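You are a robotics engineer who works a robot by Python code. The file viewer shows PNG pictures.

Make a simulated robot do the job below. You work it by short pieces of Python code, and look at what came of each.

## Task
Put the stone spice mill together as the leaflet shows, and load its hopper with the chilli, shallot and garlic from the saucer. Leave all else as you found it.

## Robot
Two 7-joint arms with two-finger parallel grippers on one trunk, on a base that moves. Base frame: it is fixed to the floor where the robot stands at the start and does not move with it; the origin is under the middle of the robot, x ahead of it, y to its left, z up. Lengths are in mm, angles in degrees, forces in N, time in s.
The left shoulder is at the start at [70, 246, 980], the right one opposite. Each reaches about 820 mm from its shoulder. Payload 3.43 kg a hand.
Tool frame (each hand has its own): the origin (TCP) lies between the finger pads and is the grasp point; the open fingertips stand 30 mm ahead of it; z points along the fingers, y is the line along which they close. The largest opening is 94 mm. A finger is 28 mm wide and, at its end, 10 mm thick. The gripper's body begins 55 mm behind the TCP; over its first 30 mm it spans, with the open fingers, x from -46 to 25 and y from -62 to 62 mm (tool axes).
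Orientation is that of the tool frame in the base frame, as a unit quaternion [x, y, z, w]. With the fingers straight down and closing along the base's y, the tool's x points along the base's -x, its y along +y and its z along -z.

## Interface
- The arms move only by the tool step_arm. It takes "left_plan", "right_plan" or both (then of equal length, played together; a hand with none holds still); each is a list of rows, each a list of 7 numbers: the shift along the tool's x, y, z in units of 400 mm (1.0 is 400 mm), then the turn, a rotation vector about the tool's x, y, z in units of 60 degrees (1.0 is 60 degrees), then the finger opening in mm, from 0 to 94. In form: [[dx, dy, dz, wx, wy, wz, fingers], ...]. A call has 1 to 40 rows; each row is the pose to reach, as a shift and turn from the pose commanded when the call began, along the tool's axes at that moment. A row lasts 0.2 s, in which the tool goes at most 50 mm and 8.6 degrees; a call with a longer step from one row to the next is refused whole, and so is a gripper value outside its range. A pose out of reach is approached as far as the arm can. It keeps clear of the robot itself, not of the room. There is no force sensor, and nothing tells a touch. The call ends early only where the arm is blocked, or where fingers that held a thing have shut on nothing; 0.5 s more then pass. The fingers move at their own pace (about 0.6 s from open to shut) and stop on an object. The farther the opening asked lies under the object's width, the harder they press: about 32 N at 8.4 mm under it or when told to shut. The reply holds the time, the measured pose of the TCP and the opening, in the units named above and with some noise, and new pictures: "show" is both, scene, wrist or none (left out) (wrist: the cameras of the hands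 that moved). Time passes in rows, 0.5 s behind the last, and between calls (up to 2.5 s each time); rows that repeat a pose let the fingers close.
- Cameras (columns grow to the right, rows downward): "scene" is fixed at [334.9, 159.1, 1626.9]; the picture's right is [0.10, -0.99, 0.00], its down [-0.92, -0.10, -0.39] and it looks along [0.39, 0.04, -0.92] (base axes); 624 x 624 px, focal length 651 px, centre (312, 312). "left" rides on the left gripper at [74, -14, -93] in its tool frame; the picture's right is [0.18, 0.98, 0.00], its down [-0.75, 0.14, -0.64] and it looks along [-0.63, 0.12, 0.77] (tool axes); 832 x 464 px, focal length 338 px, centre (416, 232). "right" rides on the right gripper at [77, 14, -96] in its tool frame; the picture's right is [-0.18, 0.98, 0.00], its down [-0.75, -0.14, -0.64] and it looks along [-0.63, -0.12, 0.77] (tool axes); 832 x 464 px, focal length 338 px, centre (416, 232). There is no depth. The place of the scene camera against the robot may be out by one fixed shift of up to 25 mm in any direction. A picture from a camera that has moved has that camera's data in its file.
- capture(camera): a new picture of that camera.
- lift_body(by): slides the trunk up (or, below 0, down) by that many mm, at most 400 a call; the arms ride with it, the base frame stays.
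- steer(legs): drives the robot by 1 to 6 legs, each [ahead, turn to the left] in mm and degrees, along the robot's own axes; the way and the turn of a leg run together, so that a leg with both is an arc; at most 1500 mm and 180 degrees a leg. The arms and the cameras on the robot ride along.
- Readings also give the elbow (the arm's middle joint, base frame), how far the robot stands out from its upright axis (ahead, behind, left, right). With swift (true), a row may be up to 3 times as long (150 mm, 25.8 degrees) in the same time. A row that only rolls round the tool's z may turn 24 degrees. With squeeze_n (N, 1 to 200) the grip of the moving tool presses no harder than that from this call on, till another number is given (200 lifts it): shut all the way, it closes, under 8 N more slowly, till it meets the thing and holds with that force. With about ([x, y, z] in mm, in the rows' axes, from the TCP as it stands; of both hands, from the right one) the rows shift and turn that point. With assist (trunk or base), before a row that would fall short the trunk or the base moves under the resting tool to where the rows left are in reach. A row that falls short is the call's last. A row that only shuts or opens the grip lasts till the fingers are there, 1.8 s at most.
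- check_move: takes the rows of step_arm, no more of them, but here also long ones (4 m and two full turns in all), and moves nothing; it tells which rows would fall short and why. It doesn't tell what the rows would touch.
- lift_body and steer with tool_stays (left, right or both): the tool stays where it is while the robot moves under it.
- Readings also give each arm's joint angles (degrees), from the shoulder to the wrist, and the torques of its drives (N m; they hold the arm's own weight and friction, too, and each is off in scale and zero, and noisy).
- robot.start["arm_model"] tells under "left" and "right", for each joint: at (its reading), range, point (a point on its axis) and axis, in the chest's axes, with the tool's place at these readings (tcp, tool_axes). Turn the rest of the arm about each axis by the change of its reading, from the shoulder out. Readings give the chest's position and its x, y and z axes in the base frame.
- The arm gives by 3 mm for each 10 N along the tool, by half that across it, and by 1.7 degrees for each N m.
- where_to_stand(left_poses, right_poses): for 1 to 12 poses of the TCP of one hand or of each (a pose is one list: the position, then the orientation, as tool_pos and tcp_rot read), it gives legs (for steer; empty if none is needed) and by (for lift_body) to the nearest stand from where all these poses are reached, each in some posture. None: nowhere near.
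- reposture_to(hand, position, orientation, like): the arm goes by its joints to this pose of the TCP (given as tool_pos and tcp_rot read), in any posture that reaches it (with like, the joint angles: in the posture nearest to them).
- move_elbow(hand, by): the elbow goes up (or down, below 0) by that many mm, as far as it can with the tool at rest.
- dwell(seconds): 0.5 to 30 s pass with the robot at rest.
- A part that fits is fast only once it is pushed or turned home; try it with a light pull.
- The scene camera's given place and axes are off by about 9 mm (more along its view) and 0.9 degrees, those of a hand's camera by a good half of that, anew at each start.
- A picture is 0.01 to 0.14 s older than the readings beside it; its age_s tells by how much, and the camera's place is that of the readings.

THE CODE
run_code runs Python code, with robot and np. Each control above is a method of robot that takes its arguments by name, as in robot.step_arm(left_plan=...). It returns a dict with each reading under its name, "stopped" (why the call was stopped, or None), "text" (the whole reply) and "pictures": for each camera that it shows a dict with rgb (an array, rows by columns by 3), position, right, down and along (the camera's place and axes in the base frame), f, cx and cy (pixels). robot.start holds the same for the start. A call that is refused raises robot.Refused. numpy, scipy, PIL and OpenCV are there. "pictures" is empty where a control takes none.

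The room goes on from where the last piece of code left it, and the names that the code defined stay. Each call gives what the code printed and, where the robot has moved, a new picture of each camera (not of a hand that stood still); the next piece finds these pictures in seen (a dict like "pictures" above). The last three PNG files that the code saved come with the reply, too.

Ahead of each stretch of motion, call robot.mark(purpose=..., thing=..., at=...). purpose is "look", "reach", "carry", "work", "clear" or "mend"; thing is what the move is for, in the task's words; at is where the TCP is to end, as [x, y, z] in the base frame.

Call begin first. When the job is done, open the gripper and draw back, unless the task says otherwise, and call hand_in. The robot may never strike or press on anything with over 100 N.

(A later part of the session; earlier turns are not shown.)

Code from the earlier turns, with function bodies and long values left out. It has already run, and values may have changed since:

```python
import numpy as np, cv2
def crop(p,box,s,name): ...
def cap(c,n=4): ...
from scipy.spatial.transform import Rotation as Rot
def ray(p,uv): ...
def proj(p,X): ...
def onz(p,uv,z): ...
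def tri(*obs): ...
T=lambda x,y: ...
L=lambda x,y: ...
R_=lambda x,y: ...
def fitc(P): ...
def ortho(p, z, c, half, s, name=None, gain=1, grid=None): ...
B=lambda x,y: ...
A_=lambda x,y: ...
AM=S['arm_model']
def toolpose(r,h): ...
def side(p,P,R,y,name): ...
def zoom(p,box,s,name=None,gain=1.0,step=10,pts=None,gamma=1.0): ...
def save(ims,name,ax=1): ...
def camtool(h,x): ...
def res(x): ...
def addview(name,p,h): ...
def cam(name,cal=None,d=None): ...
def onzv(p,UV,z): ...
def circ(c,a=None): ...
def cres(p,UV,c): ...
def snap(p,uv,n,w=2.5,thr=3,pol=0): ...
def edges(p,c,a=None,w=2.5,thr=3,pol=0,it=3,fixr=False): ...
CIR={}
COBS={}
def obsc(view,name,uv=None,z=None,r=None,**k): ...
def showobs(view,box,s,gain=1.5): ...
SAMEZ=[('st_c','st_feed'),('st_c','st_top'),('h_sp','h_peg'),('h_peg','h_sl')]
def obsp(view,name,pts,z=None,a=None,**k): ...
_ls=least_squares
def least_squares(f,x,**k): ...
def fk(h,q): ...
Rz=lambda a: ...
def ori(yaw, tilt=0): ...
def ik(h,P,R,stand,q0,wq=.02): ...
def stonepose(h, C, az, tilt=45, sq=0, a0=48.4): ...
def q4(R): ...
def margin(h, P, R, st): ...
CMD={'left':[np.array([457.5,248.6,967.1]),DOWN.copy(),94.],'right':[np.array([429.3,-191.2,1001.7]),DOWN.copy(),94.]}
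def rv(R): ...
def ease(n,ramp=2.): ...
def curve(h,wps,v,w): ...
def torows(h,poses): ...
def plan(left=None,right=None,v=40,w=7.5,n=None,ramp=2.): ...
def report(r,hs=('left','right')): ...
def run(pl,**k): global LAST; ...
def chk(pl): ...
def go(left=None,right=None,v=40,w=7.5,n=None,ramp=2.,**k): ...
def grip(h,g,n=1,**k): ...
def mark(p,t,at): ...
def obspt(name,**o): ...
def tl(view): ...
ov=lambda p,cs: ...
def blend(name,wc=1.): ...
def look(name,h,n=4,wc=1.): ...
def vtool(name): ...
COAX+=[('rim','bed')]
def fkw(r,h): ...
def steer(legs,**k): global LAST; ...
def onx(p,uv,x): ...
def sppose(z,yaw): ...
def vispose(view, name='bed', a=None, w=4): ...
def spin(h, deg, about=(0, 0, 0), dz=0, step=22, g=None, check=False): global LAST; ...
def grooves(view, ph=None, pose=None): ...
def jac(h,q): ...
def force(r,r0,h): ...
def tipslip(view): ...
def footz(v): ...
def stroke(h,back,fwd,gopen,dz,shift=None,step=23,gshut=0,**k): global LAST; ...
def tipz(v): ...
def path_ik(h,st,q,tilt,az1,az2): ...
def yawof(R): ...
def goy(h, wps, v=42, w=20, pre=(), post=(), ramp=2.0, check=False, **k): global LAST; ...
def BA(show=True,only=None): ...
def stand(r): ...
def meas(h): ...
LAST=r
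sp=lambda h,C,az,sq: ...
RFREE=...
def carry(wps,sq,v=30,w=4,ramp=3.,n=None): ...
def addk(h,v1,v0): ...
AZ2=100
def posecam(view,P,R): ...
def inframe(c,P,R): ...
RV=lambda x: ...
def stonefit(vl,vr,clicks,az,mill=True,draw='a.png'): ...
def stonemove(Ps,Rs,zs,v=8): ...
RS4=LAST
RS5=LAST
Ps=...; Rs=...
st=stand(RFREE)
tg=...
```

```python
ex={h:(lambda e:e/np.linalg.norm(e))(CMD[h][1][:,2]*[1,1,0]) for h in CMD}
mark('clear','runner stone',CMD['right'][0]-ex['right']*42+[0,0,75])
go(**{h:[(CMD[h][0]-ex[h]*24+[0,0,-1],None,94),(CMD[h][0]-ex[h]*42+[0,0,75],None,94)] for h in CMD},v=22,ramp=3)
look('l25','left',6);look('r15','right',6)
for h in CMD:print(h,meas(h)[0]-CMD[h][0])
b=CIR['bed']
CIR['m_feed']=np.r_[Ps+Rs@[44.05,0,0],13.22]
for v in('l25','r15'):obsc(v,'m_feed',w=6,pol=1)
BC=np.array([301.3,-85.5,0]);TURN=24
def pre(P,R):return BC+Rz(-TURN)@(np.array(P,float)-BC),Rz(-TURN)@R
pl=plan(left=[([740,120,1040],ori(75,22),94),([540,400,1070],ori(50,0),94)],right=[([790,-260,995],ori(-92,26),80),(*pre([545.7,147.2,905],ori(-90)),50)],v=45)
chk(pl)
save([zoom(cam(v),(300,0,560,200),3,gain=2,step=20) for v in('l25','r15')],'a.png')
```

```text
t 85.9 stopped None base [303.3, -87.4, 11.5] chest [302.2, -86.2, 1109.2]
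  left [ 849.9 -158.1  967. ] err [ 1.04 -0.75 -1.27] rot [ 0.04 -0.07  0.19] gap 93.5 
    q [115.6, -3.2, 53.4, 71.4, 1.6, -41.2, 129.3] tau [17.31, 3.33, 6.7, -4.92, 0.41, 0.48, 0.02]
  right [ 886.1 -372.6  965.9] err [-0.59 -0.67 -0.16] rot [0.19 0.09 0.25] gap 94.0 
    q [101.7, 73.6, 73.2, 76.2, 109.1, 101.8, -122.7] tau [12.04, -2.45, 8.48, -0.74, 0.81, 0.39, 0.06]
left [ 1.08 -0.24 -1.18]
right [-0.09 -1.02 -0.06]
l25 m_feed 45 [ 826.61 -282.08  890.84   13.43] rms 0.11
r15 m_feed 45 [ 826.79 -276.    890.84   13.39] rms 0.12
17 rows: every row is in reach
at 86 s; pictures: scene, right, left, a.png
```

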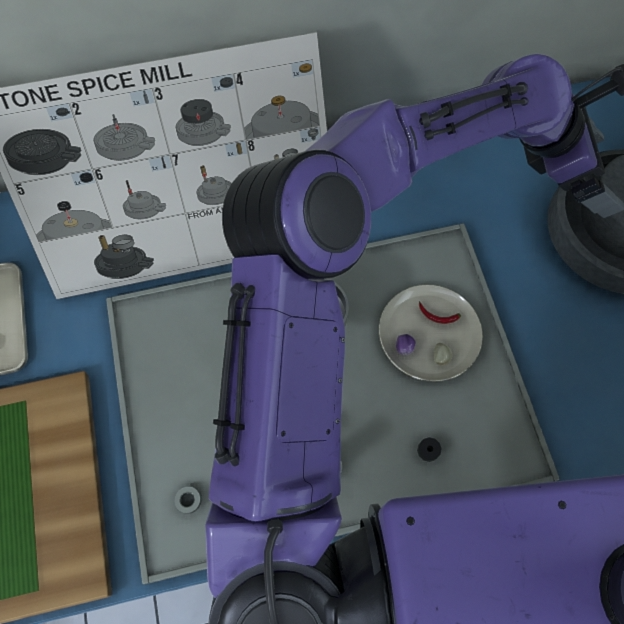

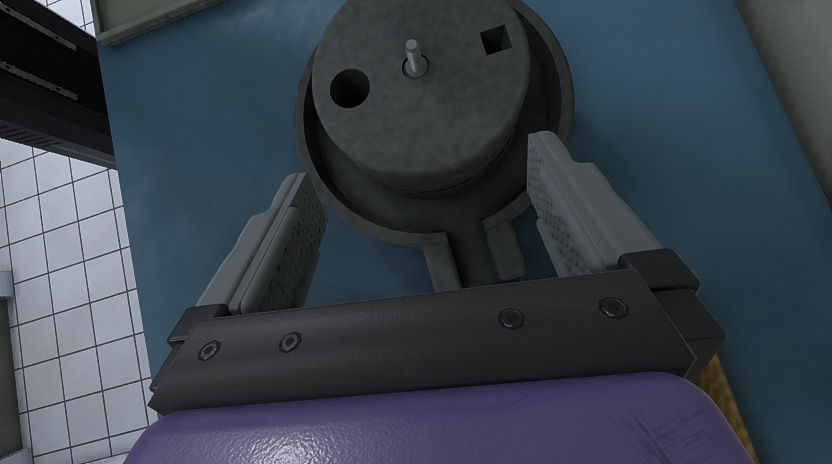

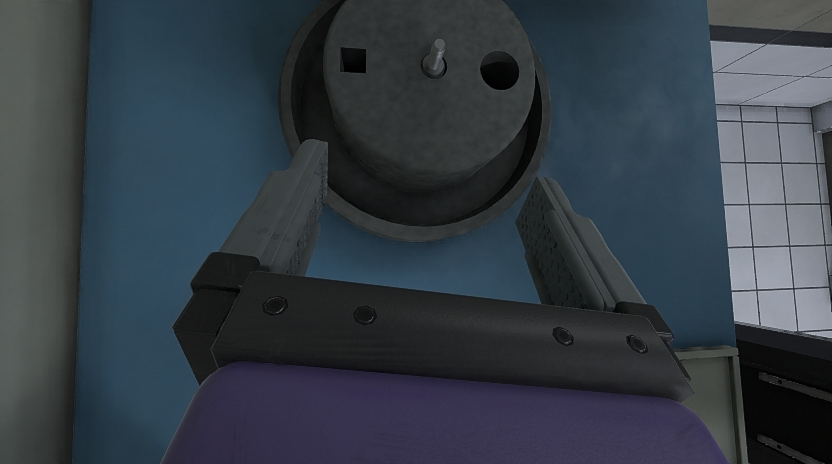

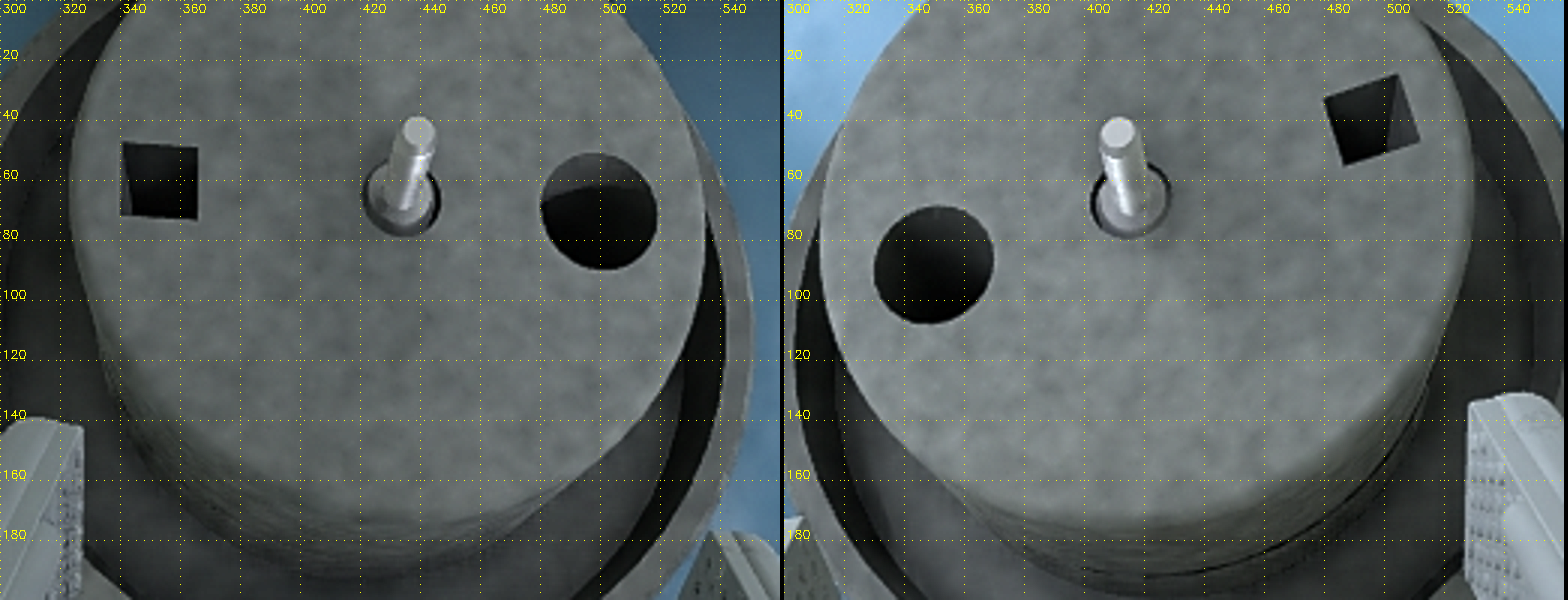

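```python
for v in('l25','r15'):del COBS[v,'m_feed']
mark('reach','washer',[545.7,147.2,817])
run(pl)
r=steer([[0,TURN]]);print(r['right_elbow'],r['left_elbow'])
look('r16','right',6);look('s5','scene')
print(meas('right')[0]-CMD['right'][0],yawof(CMD['right'][1]))
save([zoom(cam('r16'),(330,40,500,190),7,gain=1.6,step=20,pts=ov(cam('r16'),[CIR['wa_in']]))],'a.png')
```

```text
t 90.3 stopped None base [303.3, -87.4, 11.5] chest [301.2, -85.2, 1110.9]
  left [ 539.2  401.3 1069.9] err [-0.8  1.3 -0.1] rot [0.1  0.05 0.16] gap 93.5 
    q [127.1, 99.6, 83.5, 123.1, -2.3, -165.0, 141.1] tau [6.02, -6.09, 7.31, -1.19, 0.08, -0.04, 0.06]
  right [618.4  27.9 903.5] err [-0.82  0.22 -1.5 ] rot [ 0.12 -0.19  0.01] gap 51.0 
    q [101.0, 12.6, 79.1, 113.4, 68.6, 93.3, 16.6] tau [11.79, 1.5, 8.26, -0.65, 0.13, -0.11, 0.12]
turn [24.47 24.67 24.4  24.13 24.24] dz -0.12376419485698875
t 92.1 stopped None base [302.5, -85.1, 35.7] chest [301.4, -85.2, 1110.9]
  left [ 318.5  456.4 1070.1] err [0.4  0.87 0.1 ] rot [-0.   -0.    0.09] gap 93.5 
    q [126.4, 99.6, 84.1, 123.1, -2.7, -164.5, 140.6] tau [6.54, -7.07, 6.32, -0.78, -0.08, 0.13, 0.09]
  right [543.9 148.7 904.4] err [-0.07 -0.43 -0.6 ] rot [0.16 0.   0.02] gap 51.0 
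    q [101.0, 12.5, 79.1, 113.3, 68.6, 93.3, 16.6] tau [12.28, 1.37, 8.24, -0.56, 0.09, -0.12, 0.08]
[753.3, -104.6, 1161.7] [35.5, 383.7, 1096.4]
[-0.14 -0.53 -0.82] -89.6154545799228
at 92 s; pictures: scene, right, left, a.png
```

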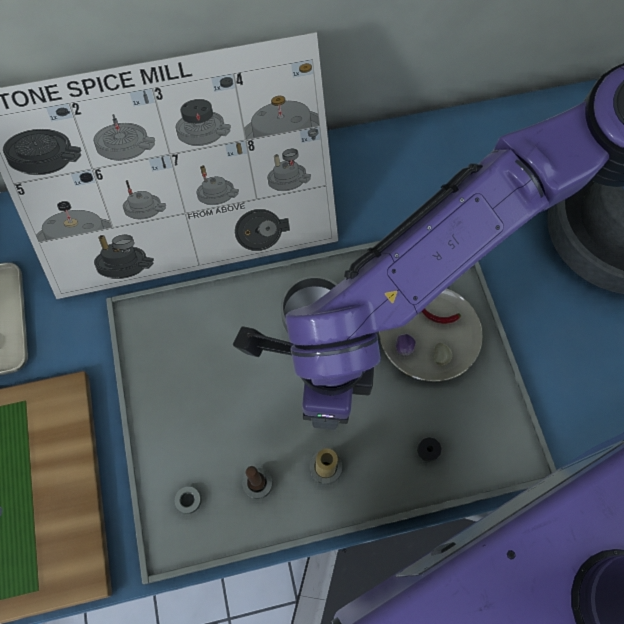

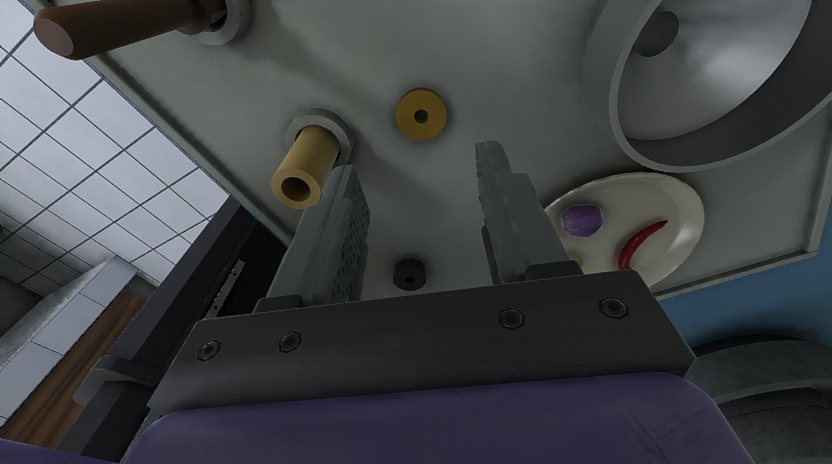

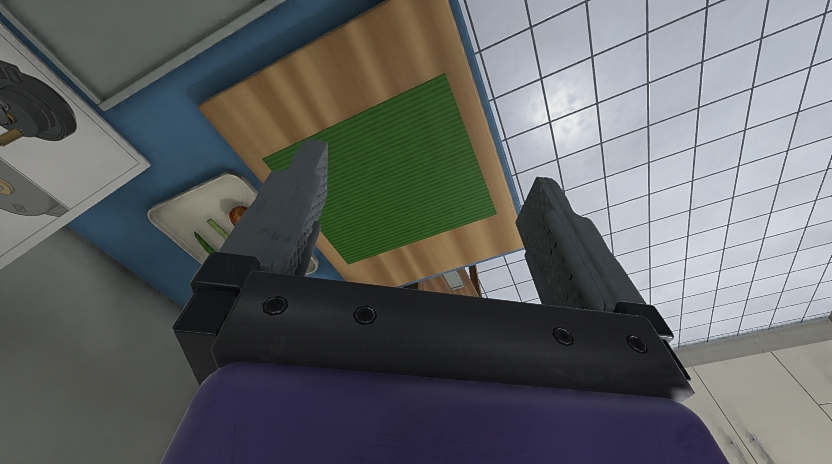

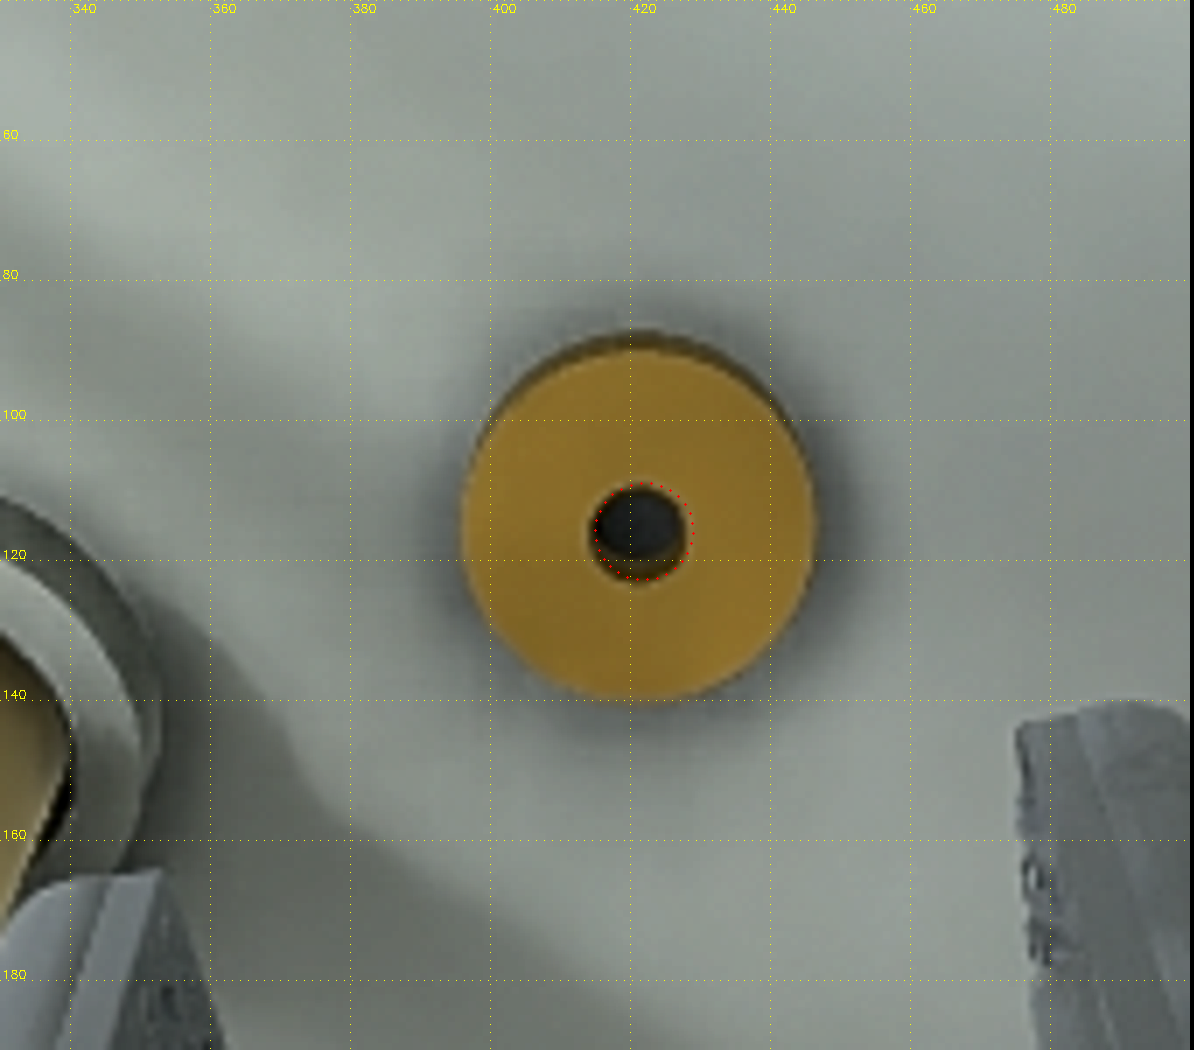

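```python
obsc('r16','wa_in',(421,116));obsc('r16','sl_in',(296,189),pol=1);obsc('r16','hop_top',a=np.arange(-90,10,3),pol=1,w=4);obsc('r16','nut_in',(409,280),thr=.5,pol=1)
CIR['wa_out']=np.r_[CIR['wa_in'][:3],16];CIR['wa_bot']=np.r_[CIR['wa_in'][:2],786.2,16]
COAX+=[('wa_in','wa_out'),('wa_in','wa_bot')];SAMEZ+=[('wa_in','wa_out')]
for v in('r16','l1','r0','l4'):
    c=cam(v);d=c['position']-CIR['wa_in'][:3];az=np.degrees(np.arctan2(d[1],d[0]))
    obsc(v,'wa_out',a=az+np.r_[np.arange(-50,51,8),np.arange(100,261,8)],w=1.5);obsc(v,'wa_bot',a=az+np.arange(-50,51,5),w=1.5,pol=1,fixr=True)
BA(only=['wa_in','wa_out','wa_bot','nut_in','sl_in','r16','hop_top','st_bot'])
print(vtool('r16')[0]-CMD['right'][0])
```

```text
r16 wa_in 45 [545.1  146.99 791.19   4.43] rms 0.11
r16 sl_in 45 [475.31 141.37 849.25   7.68] rms 0.12
r16 hop_top 22 [665.93 175.23 870.78  41.24] rms 0.08
r16 nut_in 45 [510.92   9.27 801.2    4.08] rms 0.09
r16 wa_out 32 [545.11 147.12 791.19  16.06] rms 0.11
r16 wa_bot 21 [545.17 147.32 786.2   16.  ] rms 0.14
l1 wa_out 34 [545.66 147.3  791.19  16.01] rms 0.12
l1 wa_bot 21 [544.97 147.69 786.2   16.  ] rms 0.13
r0 wa_out 34 [545.59 147.15 791.19  15.98] rms 0.08
r0 wa_bot 21 [545.28 146.35 786.2   16.  ] rms 0.10
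l4 wa_out 29 [545.62 147.26 791.19  16.05] rms 0.12
l4 wa_bot 18 [545.23 147.65 786.2   16.  ] rms 0.11
cost 141.31631697401568 F [ 13.49   0.29  29.83  24.43 -63.38  21.37  38.96   0.53] +- [0.15 0.36 1.06 0.59 0.76 0.21 0.37 0.65]
left [  7.33  -7.31 -12.56   0.42  -0.22   0.43] +- [0.3  0.24 0.78 0.07 0.05 0.04]
right [ 1.39 -0.27 -5.18  0.31 -0.31 -0.14] +- [0.28 0.18 0.77 0.06 0.05 0.04]
scene [  0.21 -13.79  21.35  -0.23   0.06   0.18] +- [1.79 1.65 1.12 0.13 0.1  0.04]
sl_in [475.78 141.68 850.91   7.62] +- [0.26 0.24 0.81 0.04] {'l0': 0.11, 's0': 0.22, 'r1': 0.11, 'r16': 0.14}
wa_in [545.17 147.15 792.83   4.43] +- [0.27 0.25 0.82 0.03] {'r0': 0.14, 's0': 0.21, 'l1': 0.18, 'l4': 0.13, 'r1': 0.14, 'r16': 0.11}
nut_in [511.02   9.72 802.76   4.07] +- [0.27 0.25 0.84 0.04] {'r0': 0.11, 'l0': 0.15, 's0': 0.23, 'r1': 0.09, 'r16': 0.1}
hop_top [665.24 175.44 872.54  40.81] +- [0.31 0.25 0.8  0.1 ] {'s0': 0.1, 'r0': 0.14, 'r1': 0.24, 'l5': 0.11, 'r7': 0.13, 'r16': 0.08}
st_bot [581.68 329.79 787.51  69.96] +- [0.38 0.32 0.89 0.22] {'l1': 0.15, 'l0': 0.15, 'l4': 0.15, 'r7': 0.13}
wa_out [545.18 147.19 792.74  16.  ] +- [0.27 0.25 0.82 0.04] {'r16': 0.13, 'l1': 0.13, 'r0': 0.09, 'l4': 0.13}
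wa_bot [545.16 147.21 786.86  15.96] +- [0.27 0.25 0.85 0.15] {'r16': 0.15, 'l1': 0.15, 'r0': 0.13, 'l4': 0.12}
r16 [ 0.09 -0.36 -0.47 -0.03 -0.01 -0.01]
[-0.04 -0.76 -0.98]
at 92 s; pictures: none, as the robot has not moved
```

```python
CMD['right'][0]=CMD['right'][0]+[0,-.6,-.8]
go(right=[([545.2,147.2,860],ori(-90),44),([545.2,147.2,818.2],ori(-90),44)],v=22,ramp=2.5)
look('r17','right',6)
def ringtool(view,r_in,r_out,z0,x0=0,y0=0,ain=None,aout=None,w=3,thr=1):
    # ring held (or lying) square to the tool: centre in the tool frame from its known radii
    T_=tl(view);Ei,c=edges(T_,[x0,y0,z0,r_in],a=ain,w=w,thr=thr)
    Eo,_=edges(T_,[c[0],c[1],z0,r_out],a=np.r_[np.arange(-50,51,5),np.arange(130,231,5)] if aout is None else aout,w=1.5,thr=thr)
    q=_ls(lambda x:np.r_[cres(T_,Ei,np.r_[x,r_in]),cres(T_,Eo,np.r_[x,r_out])],c[:3],loss='cauchy',f_scale=.4)
    print(view,'at z0',c,'free',q.x,len(Ei),len(Eo),'rms %.2f'%np.std(q.fun));return c,q.x,np.vstack([Ei,Eo])
c,x,E=ringtool('r17',4.43,16,25.4)
save([zoom(tl('r17'),(330,110,500,250),7,gain=1.6,step=20,pts=[E])],'a.png')
```

```text
t 93.8 stopped None base [302.5, -85.1, 35.6] chest [300.9, -85.0, 1110.9]
  right [544.5 146.7 817.7] err [-0.7 -0.5 -0.5] rot [-0.08 -0.08 -0.24] gap 43.8 
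    q [92.7, 10.4, 71.1, 110.5, 61.2, 85.4, 21.4] tau [12.18, -0.01, 7.95, 0.17, -0.01, -0.19, 0.14]
r17 at z0 [ 0.79  0.1  25.4   4.45] free [ 0.73  0.1  25.49] 45 42 rms 0.14
at 94 s; pictures: scene, right, a.png
```

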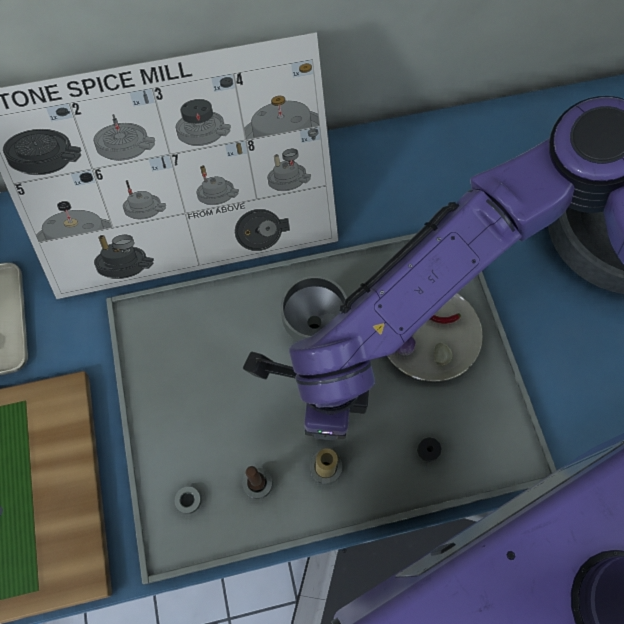

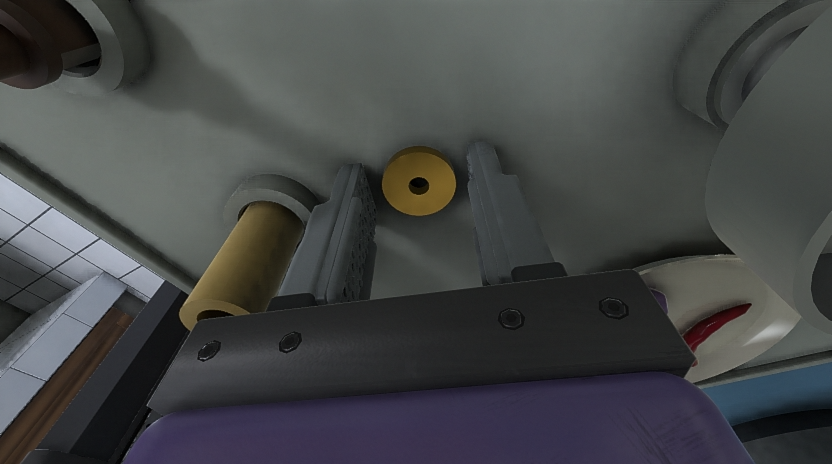

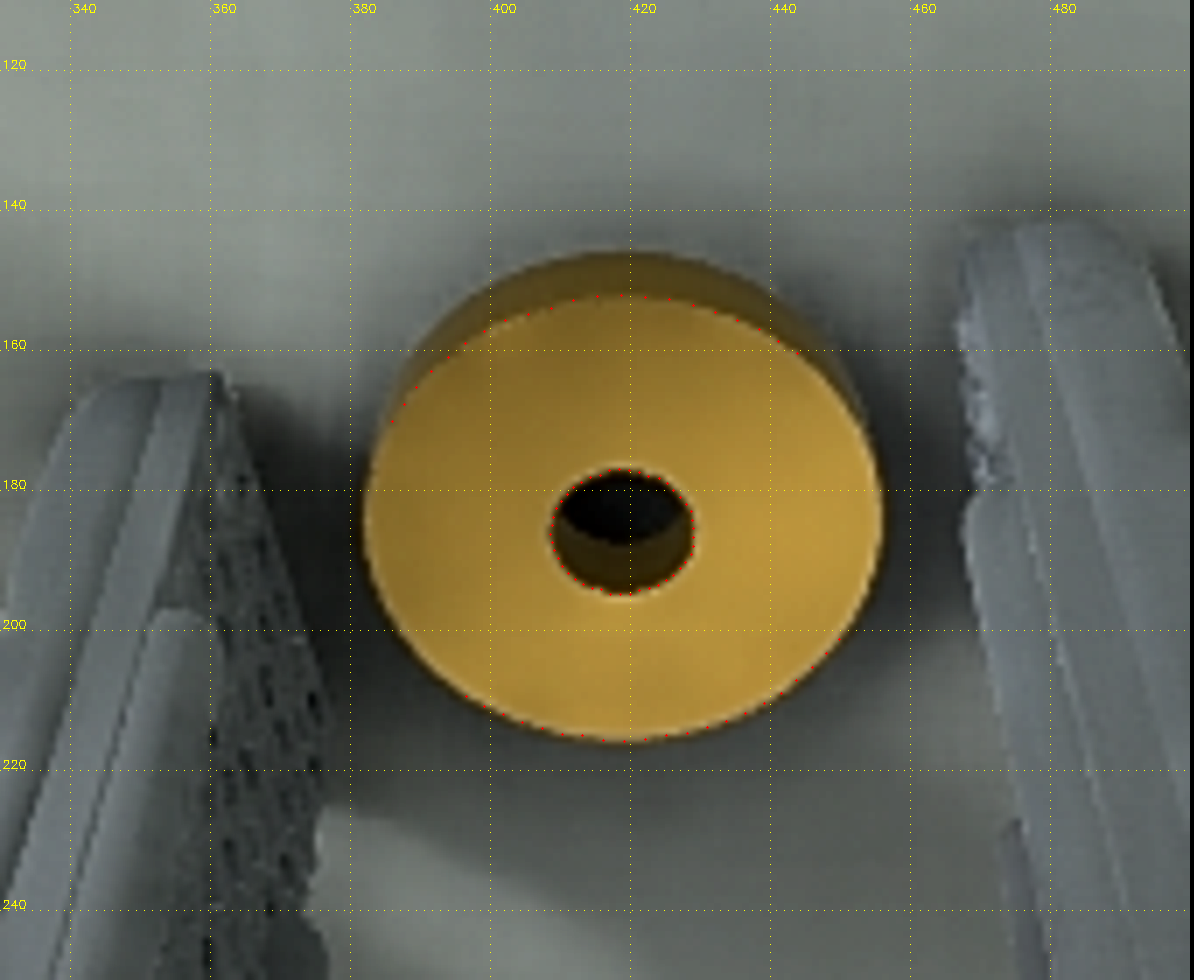

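```python
grip('right',26)
look('r18','right',4);c,x,E=ringtool('r18',4.43,16,25.4)
MC=np.r_[CIR['bed'][:2],0];print(CIR['bed'])
if 28<LAST['right_finger_gap']<33:
    mark('carry','washer',MC+[0,0,925])
    pl=plan(right=[([547,143,905],None,26),([720,-90,985],ori(-105),26),(MC+[0,0,972],ori(-115),26)],v=42);q=chk(pl)
    if 'every row' in q['text']:
        run(pl);look('r19','right',6);print(LAST['right_elbow']);c,x,E=ringtool('r19',4.43,16,25.4)
        save([zoom(cam('r19'),(300,40,540,240),6,gain=2,step=20,pts=[E]+ov(cam('r19'),[np.r_[MC[:2],CIR['bed'][2]+66,3]]))],'a.png')
```

```text
t 94.8 stopped None base [302.5, -85.1, 35.6] chest [301.0, -84.9, 1110.9]
  right [544.7 145.8 817.9] err [-0.5 -1.4 -0.3] rot [ 0.08 -0.08 -0.32] gap 30.8 
    q [92.7, 10.5, 71.1, 110.7, 61.1, 85.4, 21.7] tau [11.73, -0.14, 8.19, 0.0, 0.25, 0.06, 0.04]
r18 at z0 [ 0.53 -0.1  25.4   4.45] free [ 0.81 -0.04 24.96] 45 41 rms 0.13
[ 870.48 -265.67  848.07   69.91]
17 rows: every row is in reach
t 98.7 stopped None base [302.4, -85.1, 35.6] chest [302.4, -85.0, 1109.5]
  right [ 868.7 -267.   971.7] err [-1.78 -1.33 -0.3 ] rot [ 0. -0. -0.] gap 30.8 
    q [117.1, 104.8, 75.8, 119.0, 42.5, 130.6, -61.6] tau [4.57, -6.12, 7.91, 0.31, 0.0, -0.01, 0.08]
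[639.7, -500.3, 1080.1]
r19 at z0 [ 0.61 -0.09 25.4   4.5 ] free [ 0.81 -0.07 25.06] 44 37 rms 0.17
at 99 s; pictures: scene, right, a.png
```

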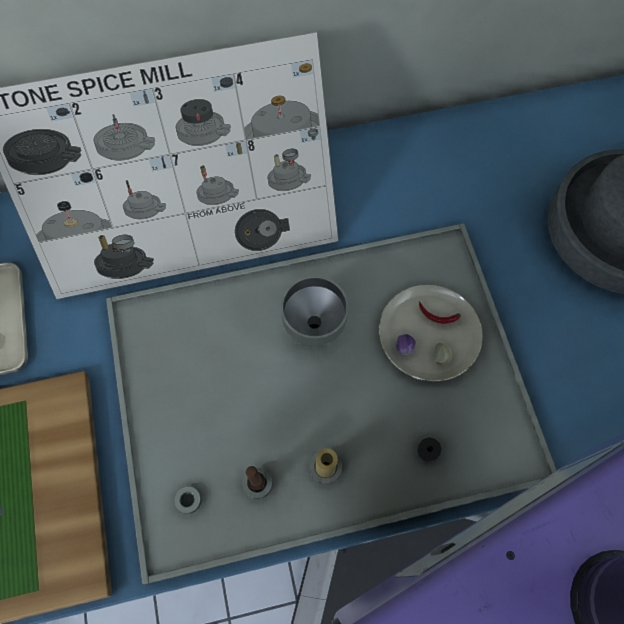

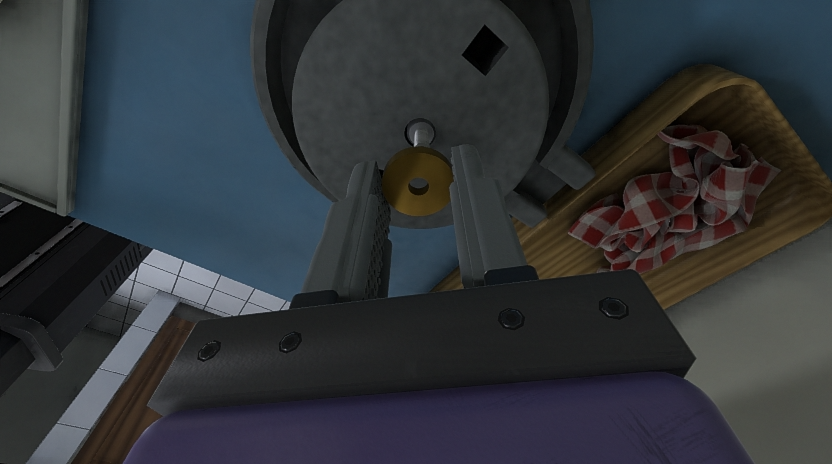

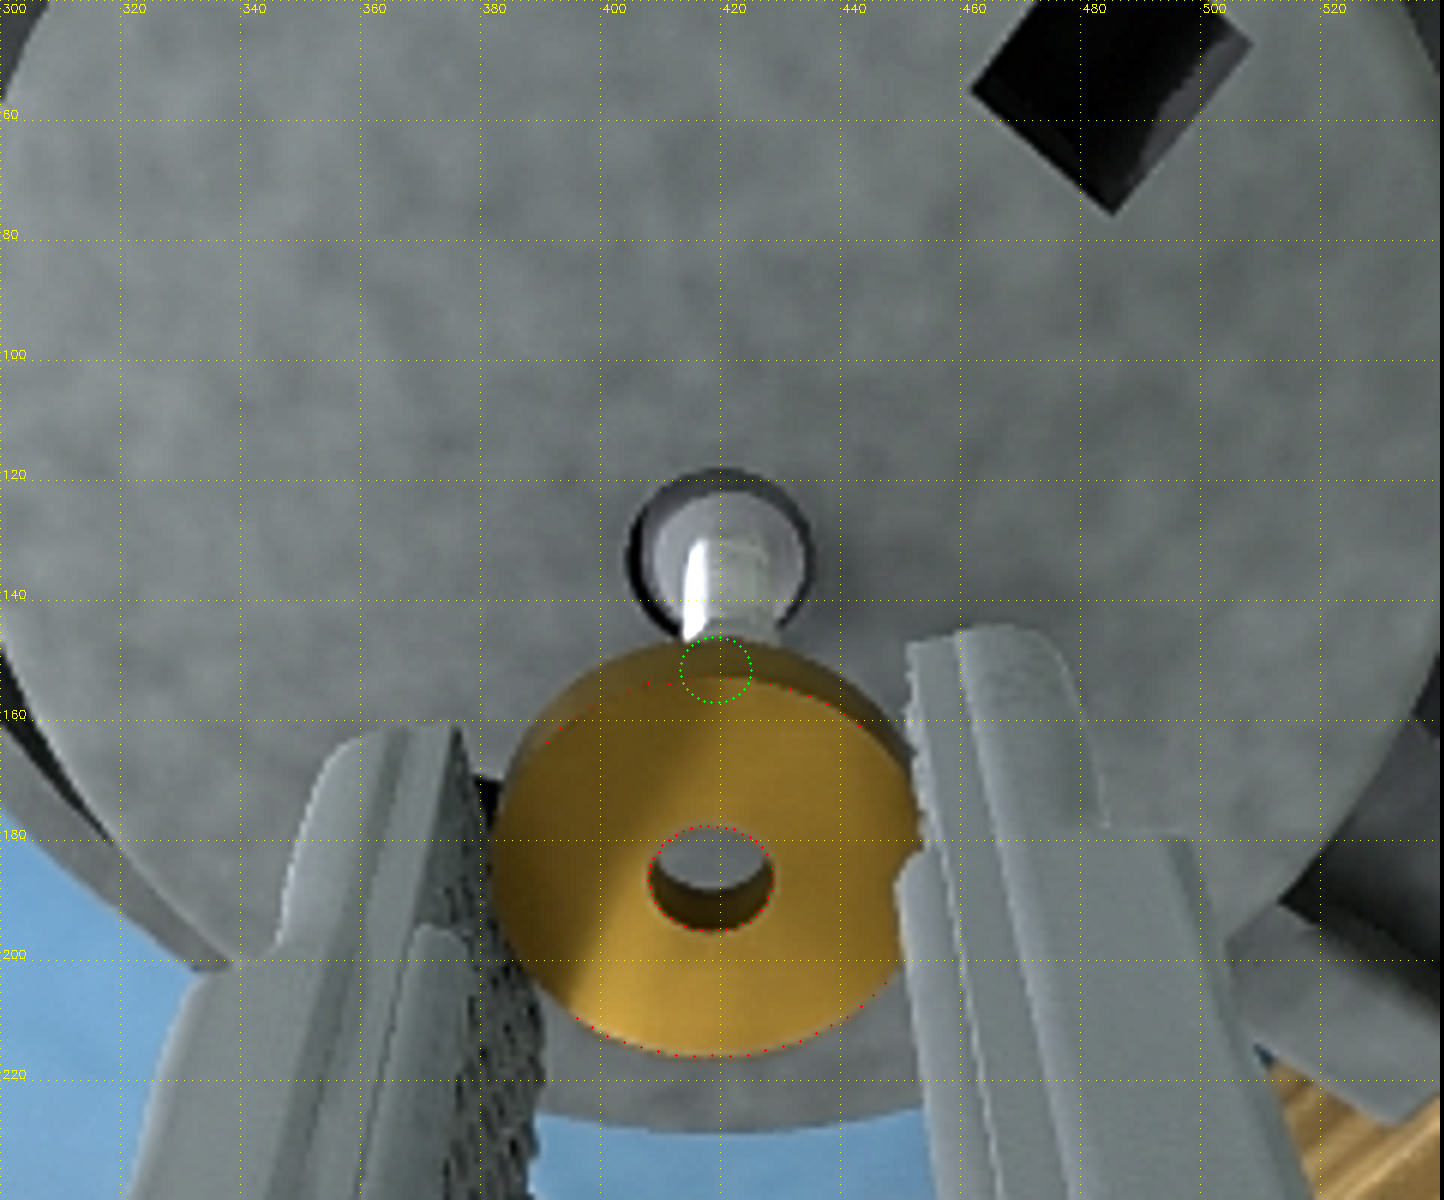

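```python
def quad(p,uvs,w=2.5):
    uvs=np.array(uvs,float);cen=uvs.mean(0)
    for it in range(2):
        Ls=[]
        for i in range(4):
            a,b=uvs[i],uvs[(i+1)%4];t=np.linspace(.15,.85,12)[:,None];d=(b-a)/np.linalg.norm(b-a);n=np.array([d[1],-d[0]]);n*=np.sign(n@(a-cen))
            E=snap(p,a+(b-a)*t,np.tile(n,(12,1)),w,.5,1);m=E.mean(0);nn=np.linalg.svd(E-m)[2][1];Ls.append((nn,nn@m))
        uvs=np.array([np.linalg.solve(np.array([Ls[i-1][0],Ls[i][0]]),[Ls[i-1][1],Ls[i][1]]) for i in range(4)])
    return uvs
sc0=CIR['st_c'][:3];fy=np.degrees(np.arctan2(*(CIR['st_feed']-CIR['st_c'])[1::-1]));print('feed',fy,np.linalg.norm((CIR['st_feed']-CIR['st_c'])[:2]))
SQ=np.array([[-51+a*7.8,b*7.8,0] for a,b in((1,1),(-1,1),(-1,-1),(1,-1))])
for v in('r7','l4','l16','l0'):
    c=inframe(cam(v),sc0,Rz(fy));X=onzv(c,quad(c,proj(c,SQ)),0)[:,:2];print(v,X.ravel(),X.mean(0))
for v,a in(('r7',np.r_[np.arange(-20,30,3),np.arange(130,165,3)]),('l4',np.arange(-70,-10,3)),('l17',np.arange(10,140,3))):
    c=cam(v);E,_=edges(c,np.r_[sc0[:2],sc0[2]-1.5,69.3],a=a,w=2,thr=.5,it=1);print(v,np.median(np.linalg.norm(onzv(c,E,sc0[2]-1.5)[:,:2]-sc0[:2],axis=1)))
c=cam('r19')
uvq=quad(c,[(462,55),(485,25),(508.5,47.5),(485.5,76)])
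for z in(891,893,895):
    E,cc=edges(c,np.r_[onz(c,(420,133),z),8.55],a=np.arange(-50,181,6),pol=1,w=2,thr=.5)
    E2,c2=edges(c,np.r_[cc[:2],z-1.5,69.3],a=-115+np.r_[np.arange(45,130,3),np.arange(-140,-45,3)],w=2.5,thr=.5)
    X=onzv(c,uvq,z)[:,:2];print(z,cc,c2,np.linalg.norm(X.mean(0)-cc[:2]),np.linalg.norm(X-np.roll(X,1,0),axis=1))
    print('   shoulder',edges(c,np.r_[onz(c,(420.7,134.3),z+.5),7],a=np.arange(-40,171,6),pol=-1,w=2,thr=.5)[1])
print(vtool('r19')[0],CMD['right'][0])
```

```text
feed 169.09308140261402 44.08081279296472
r7 [-43.18   7.81 -59.05   8.   -58.84  -7.81 -43.19  -7.69] [-51.06   0.08]
l4 [-43.19   7.92 -58.75   8.05 -58.83  -7.73 -43.19  -7.7 ] [-50.99   0.13]
l16 [-43.08   7.79 -58.73   7.89 -58.73  -7.85 -43.09  -7.63] [-50.91   0.05]
l0 [-43.28   7.85 -58.77   8.11 -58.66  -7.63 -43.05  -7.67] [-50.94   0.17]
r7 69.17661393226064
l4 69.1799621308572
l17 68.89706438711454
891 [ 870.73 -266.26  891.      8.83] [ 870.93 -265.8   889.5    70.43] 51.743522793001404 [15.95 16.01 16.07 16.03]
   shoulder [ 870.83 -266.98  891.5     7.36]
893 [ 871.22 -265.55  893.      8.73] [ 871.42 -265.09  891.5    69.66] 51.17261624841726 [15.77 15.83 15.89 15.85]
   shoulder [ 871.32 -266.26  893.5     7.28]
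895 [ 871.71 -264.84  895.      8.64] [ 871.9  -264.39  893.5    68.89] 50.60533542413276 [15.6  15.65 15.72 15.68]
   shoulder [ 871.81 -265.55  895.5     7.2 ]
[ 869.6  -266.54  971.66] [ 870.48 -265.67  972.  ]
at 99 s; pictures: none, as the robot has not moved
```

```python
P,R=vtool('r19');SPX=np.array([871.7,-265.6,0]);offR=CMD['right'][0]-P
W=SPX-R@[.8,-.07,0]+offR
go(right=[(W+[0,0,953],None,26),(W+[0,0,941],None,26)],v=8,ramp=2)
look('r20','right',4);c,x,E=ringtool('r20',4.43,16,25.1,ain=np.arange(-80,81,8))
save([zoom(cam(v),(340,90,500,240),5,gain=2,step=20) for v in('r19','r20')],'a.png')
```

```text
t 100.3 stopped None base [302.5, -85.1, 35.6] chest [302.2, -85.1, 1109.5]
  right [ 871.4 -266.6  938.5] err [-0.91 -1.11 -2.84] rot [ 0.   -0.   -0.07] gap 30.8 
    q [117.2, 105.6, 70.5, 119.1, 44.1, 123.4, -57.6] tau [5.23, -5.37, 7.98, 0.71, 0.11, -0.1, 0.13]
r20 at z0 [ 0.74 -0.13 25.1   4.52] free [ 0.9  -0.1  24.93] 21 39 rms 0.14
at 100 s; pictures: scene, right, a.png
```

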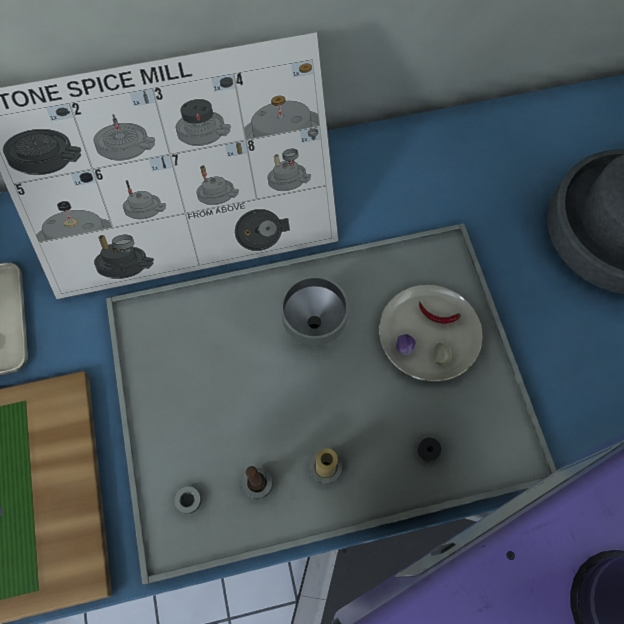

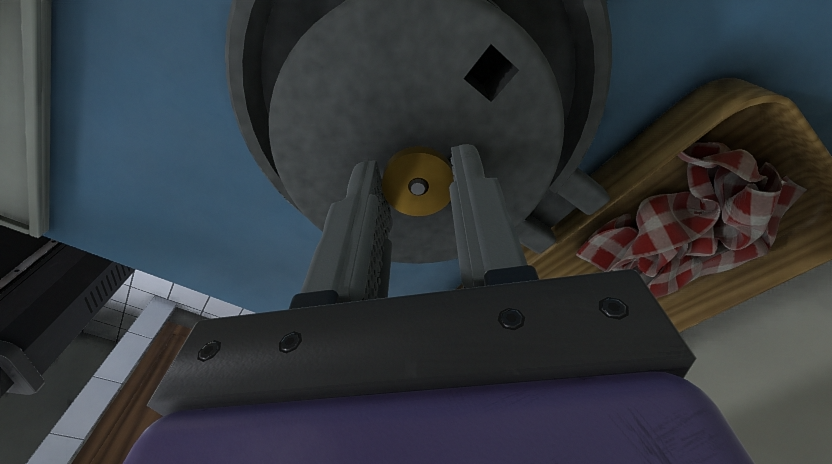

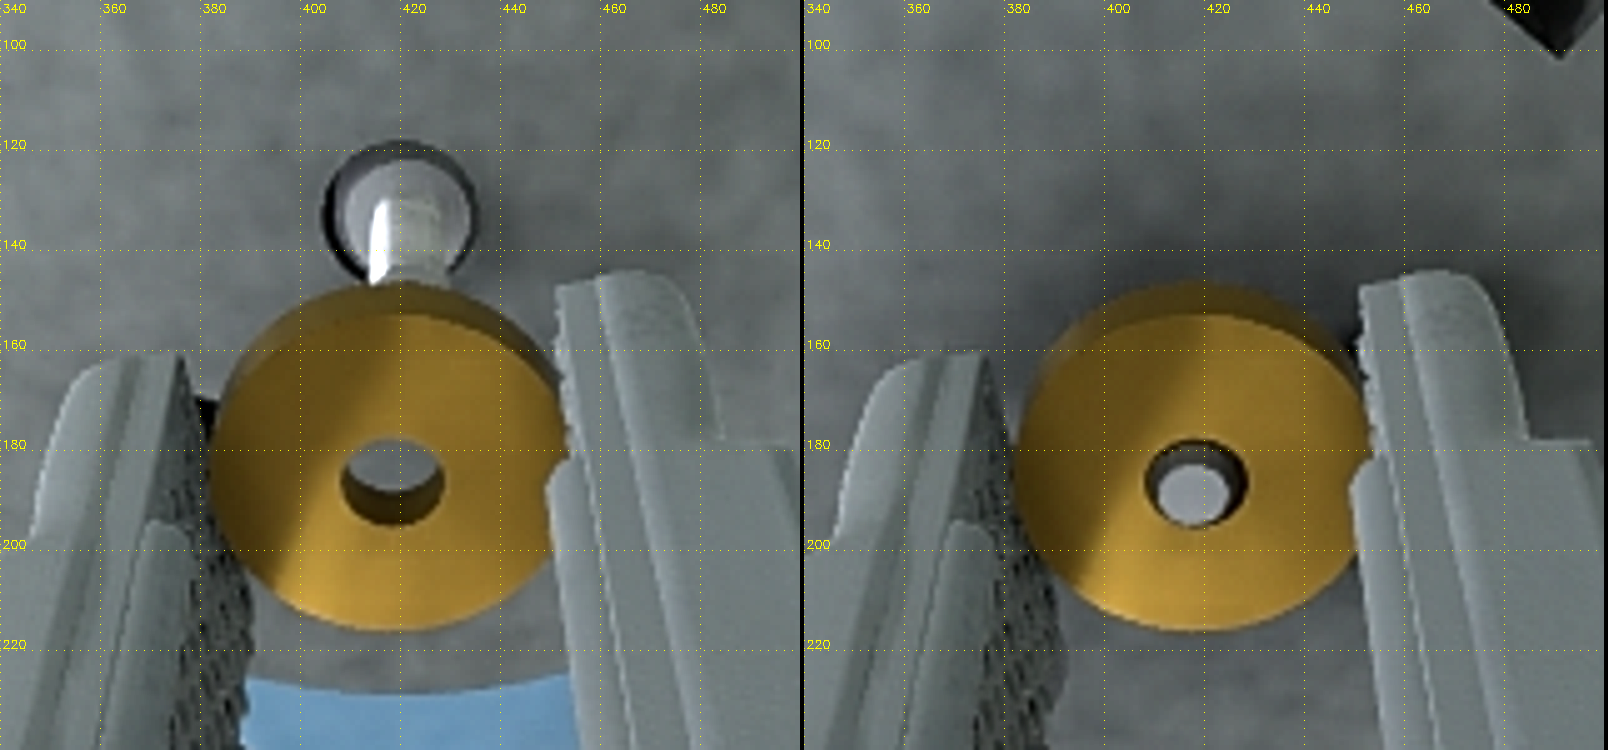

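```python
rb=LAST
go(right=[(CMD['right'][0]+[0,0,-13.7],None,26)],v=7)
print(force(LAST,rb,'right'));look('r21','right',4)
mark('clear','washer',CMD['right'][0]+[0,0,50])
P=CMD['right'][0].copy();R=CMD['right'][1]
grip('right',46);look('r22','right',4)
save([zoom(cam(v),(340,110,500,260),5,gain=2,step=20) for v in('r21','r22')],'a.png')
save([ortho(cam(v),CIR['nut_in'][2],CIR['nut_in'],25,10,gain=3.5) for v in('l0','r0','r16')],'b.png')
```

```text
t 101.4 stopped None base [302.4, -85.1, 35.6] chest [302.2, -85.1, 1109.5]
  right [ 871.9 -266.5  928.3] err [-0.41 -1.01  0.66] rot [-0.04 -0.16 -0.07] gap 30.8 
    q [117.2, 106.1, 68.5, 119.1, 44.5, 120.7, -56.4] tau [4.68, -5.39, 8.04, 0.55, 0.0, -0.09, 0.12]
[ 0.28 -0.3  -0.71]
t 102.0 stopped None base [302.5, -85.1, 35.6] chest [302.2, -85.1, 1109.5]
  right [ 872.  -266.5  928.1] err [-0.31 -1.01  0.46] rot [-0.04 -0.16 -0.07] gap 45.4 
    q [117.2, 106.1, 68.4, 119.1, 44.5, 120.6, -56.3] tau [4.75, -6.16, 7.92, 0.69, 0.12, -0.05, 0.07]
at 102 s; pictures: scene, right, a.png, b.png
```

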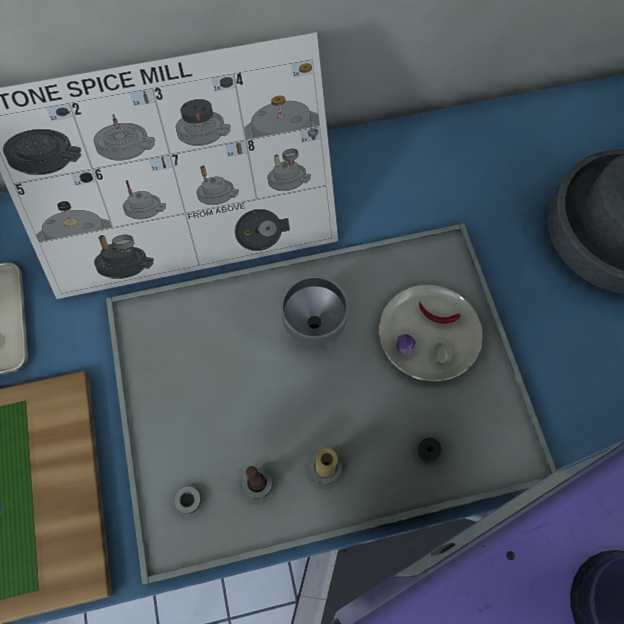

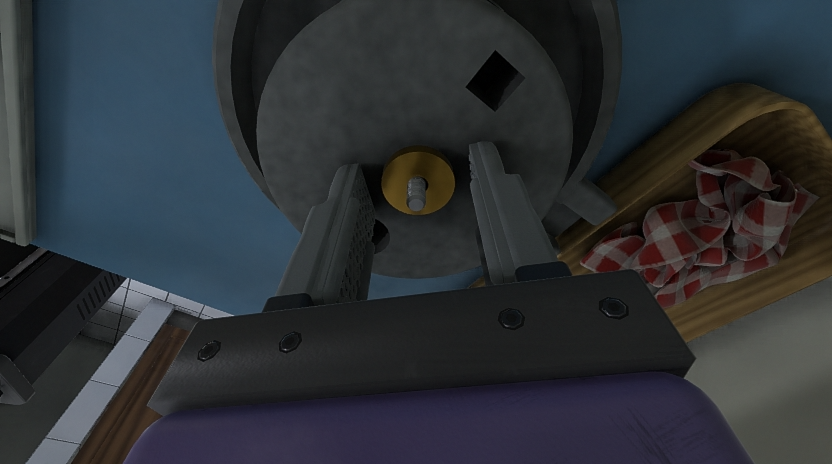

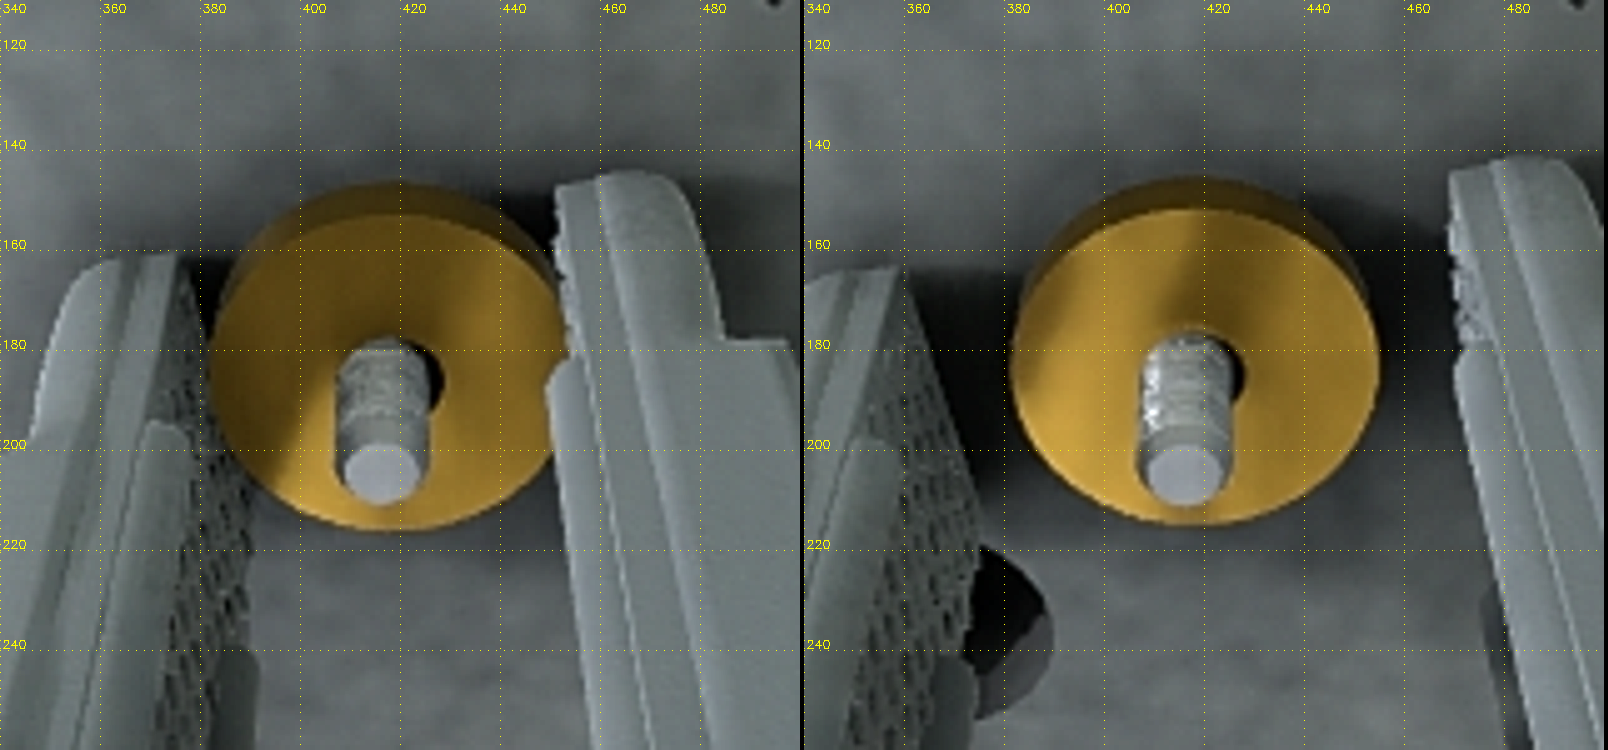

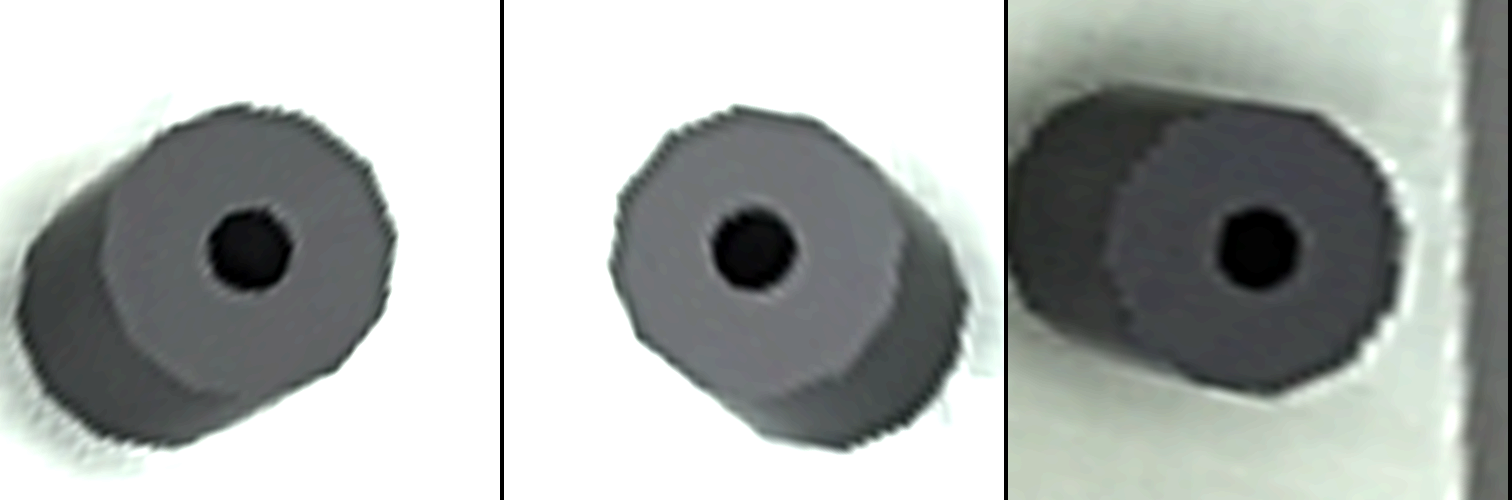

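```python
c,x,E=ringtool('r22',4.43,16,25.9,ain=np.arange(20,110,6));P,R=vtool('r22');WTOP=(P+R@x)[2];print('washer top',P+R@x)
E,c=edges(tl('r22'),np.r_[onz(tl('r22'),(416,205),x[2]-14),3.],pol=-1);print('tip',c,P+R@c[:3],P-CMD['right'][0])
N=CIR['nut_in'][:3]*[1,1,0]
pl=plan(right=[(CMD['right'][0]+[0,0,40],None,46),([700,-120,955],ori(-75),46),(N+[0,0,865],ori(-39),44)],v=42,w=8);q=chk(pl)
chk({'right':pl['right']+[(N+[0,0,819],ori(-39),44.)]})
if 'every row' in q['text']:
    mark('reach','nut',N+[0,0,819]);run(pl);look('r23','right',6)
    obsc('r23','nut_in',pol=1,thr=.5);print(CIR['nut_in'],vtool('r23')[0]-CMD['right'][0])
    save([ortho(cam('r23'),CIR['nut_in'][2],CIR['nut_in'],25,16,gain=3,grid=10)],'b.png')
```

```text
r22 at z0 [ 1.29  2.32 25.9   1.93] free [ 0.85 -0.23 25.97] 13 7 rms 1.35
washer top [ 872.18 -265.25  901.6 ]
tip [ 0.41 -1.12 11.97  2.98] [ 871.17 -265.26  915.59] [-0.32 -0.62 -0.07]
15 rows: right hand would fall short: row 7, 8, 9, 10, 11, 12, 13, 14, 15 (row 7: joint 4 at its end (1 is at the shoulder); short by 17.0 mm and 3.0 degrees; another posture of the arm reaches the last pose; with assist the robot looks for a place from which the rows are in reach)
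16 rows: right hand would fall short: row 7, 8, 9, 10, 11, 12, 13, 14, 15, 16 (row 7: joint 4 at its end (1 is at the shoulder); short by 17.0 mm and 3.0 degrees; another posture of the arm reaches the last pose; with assist the robot looks for a place from which the rows are in reach)
at 102 s; pictures: scene
```

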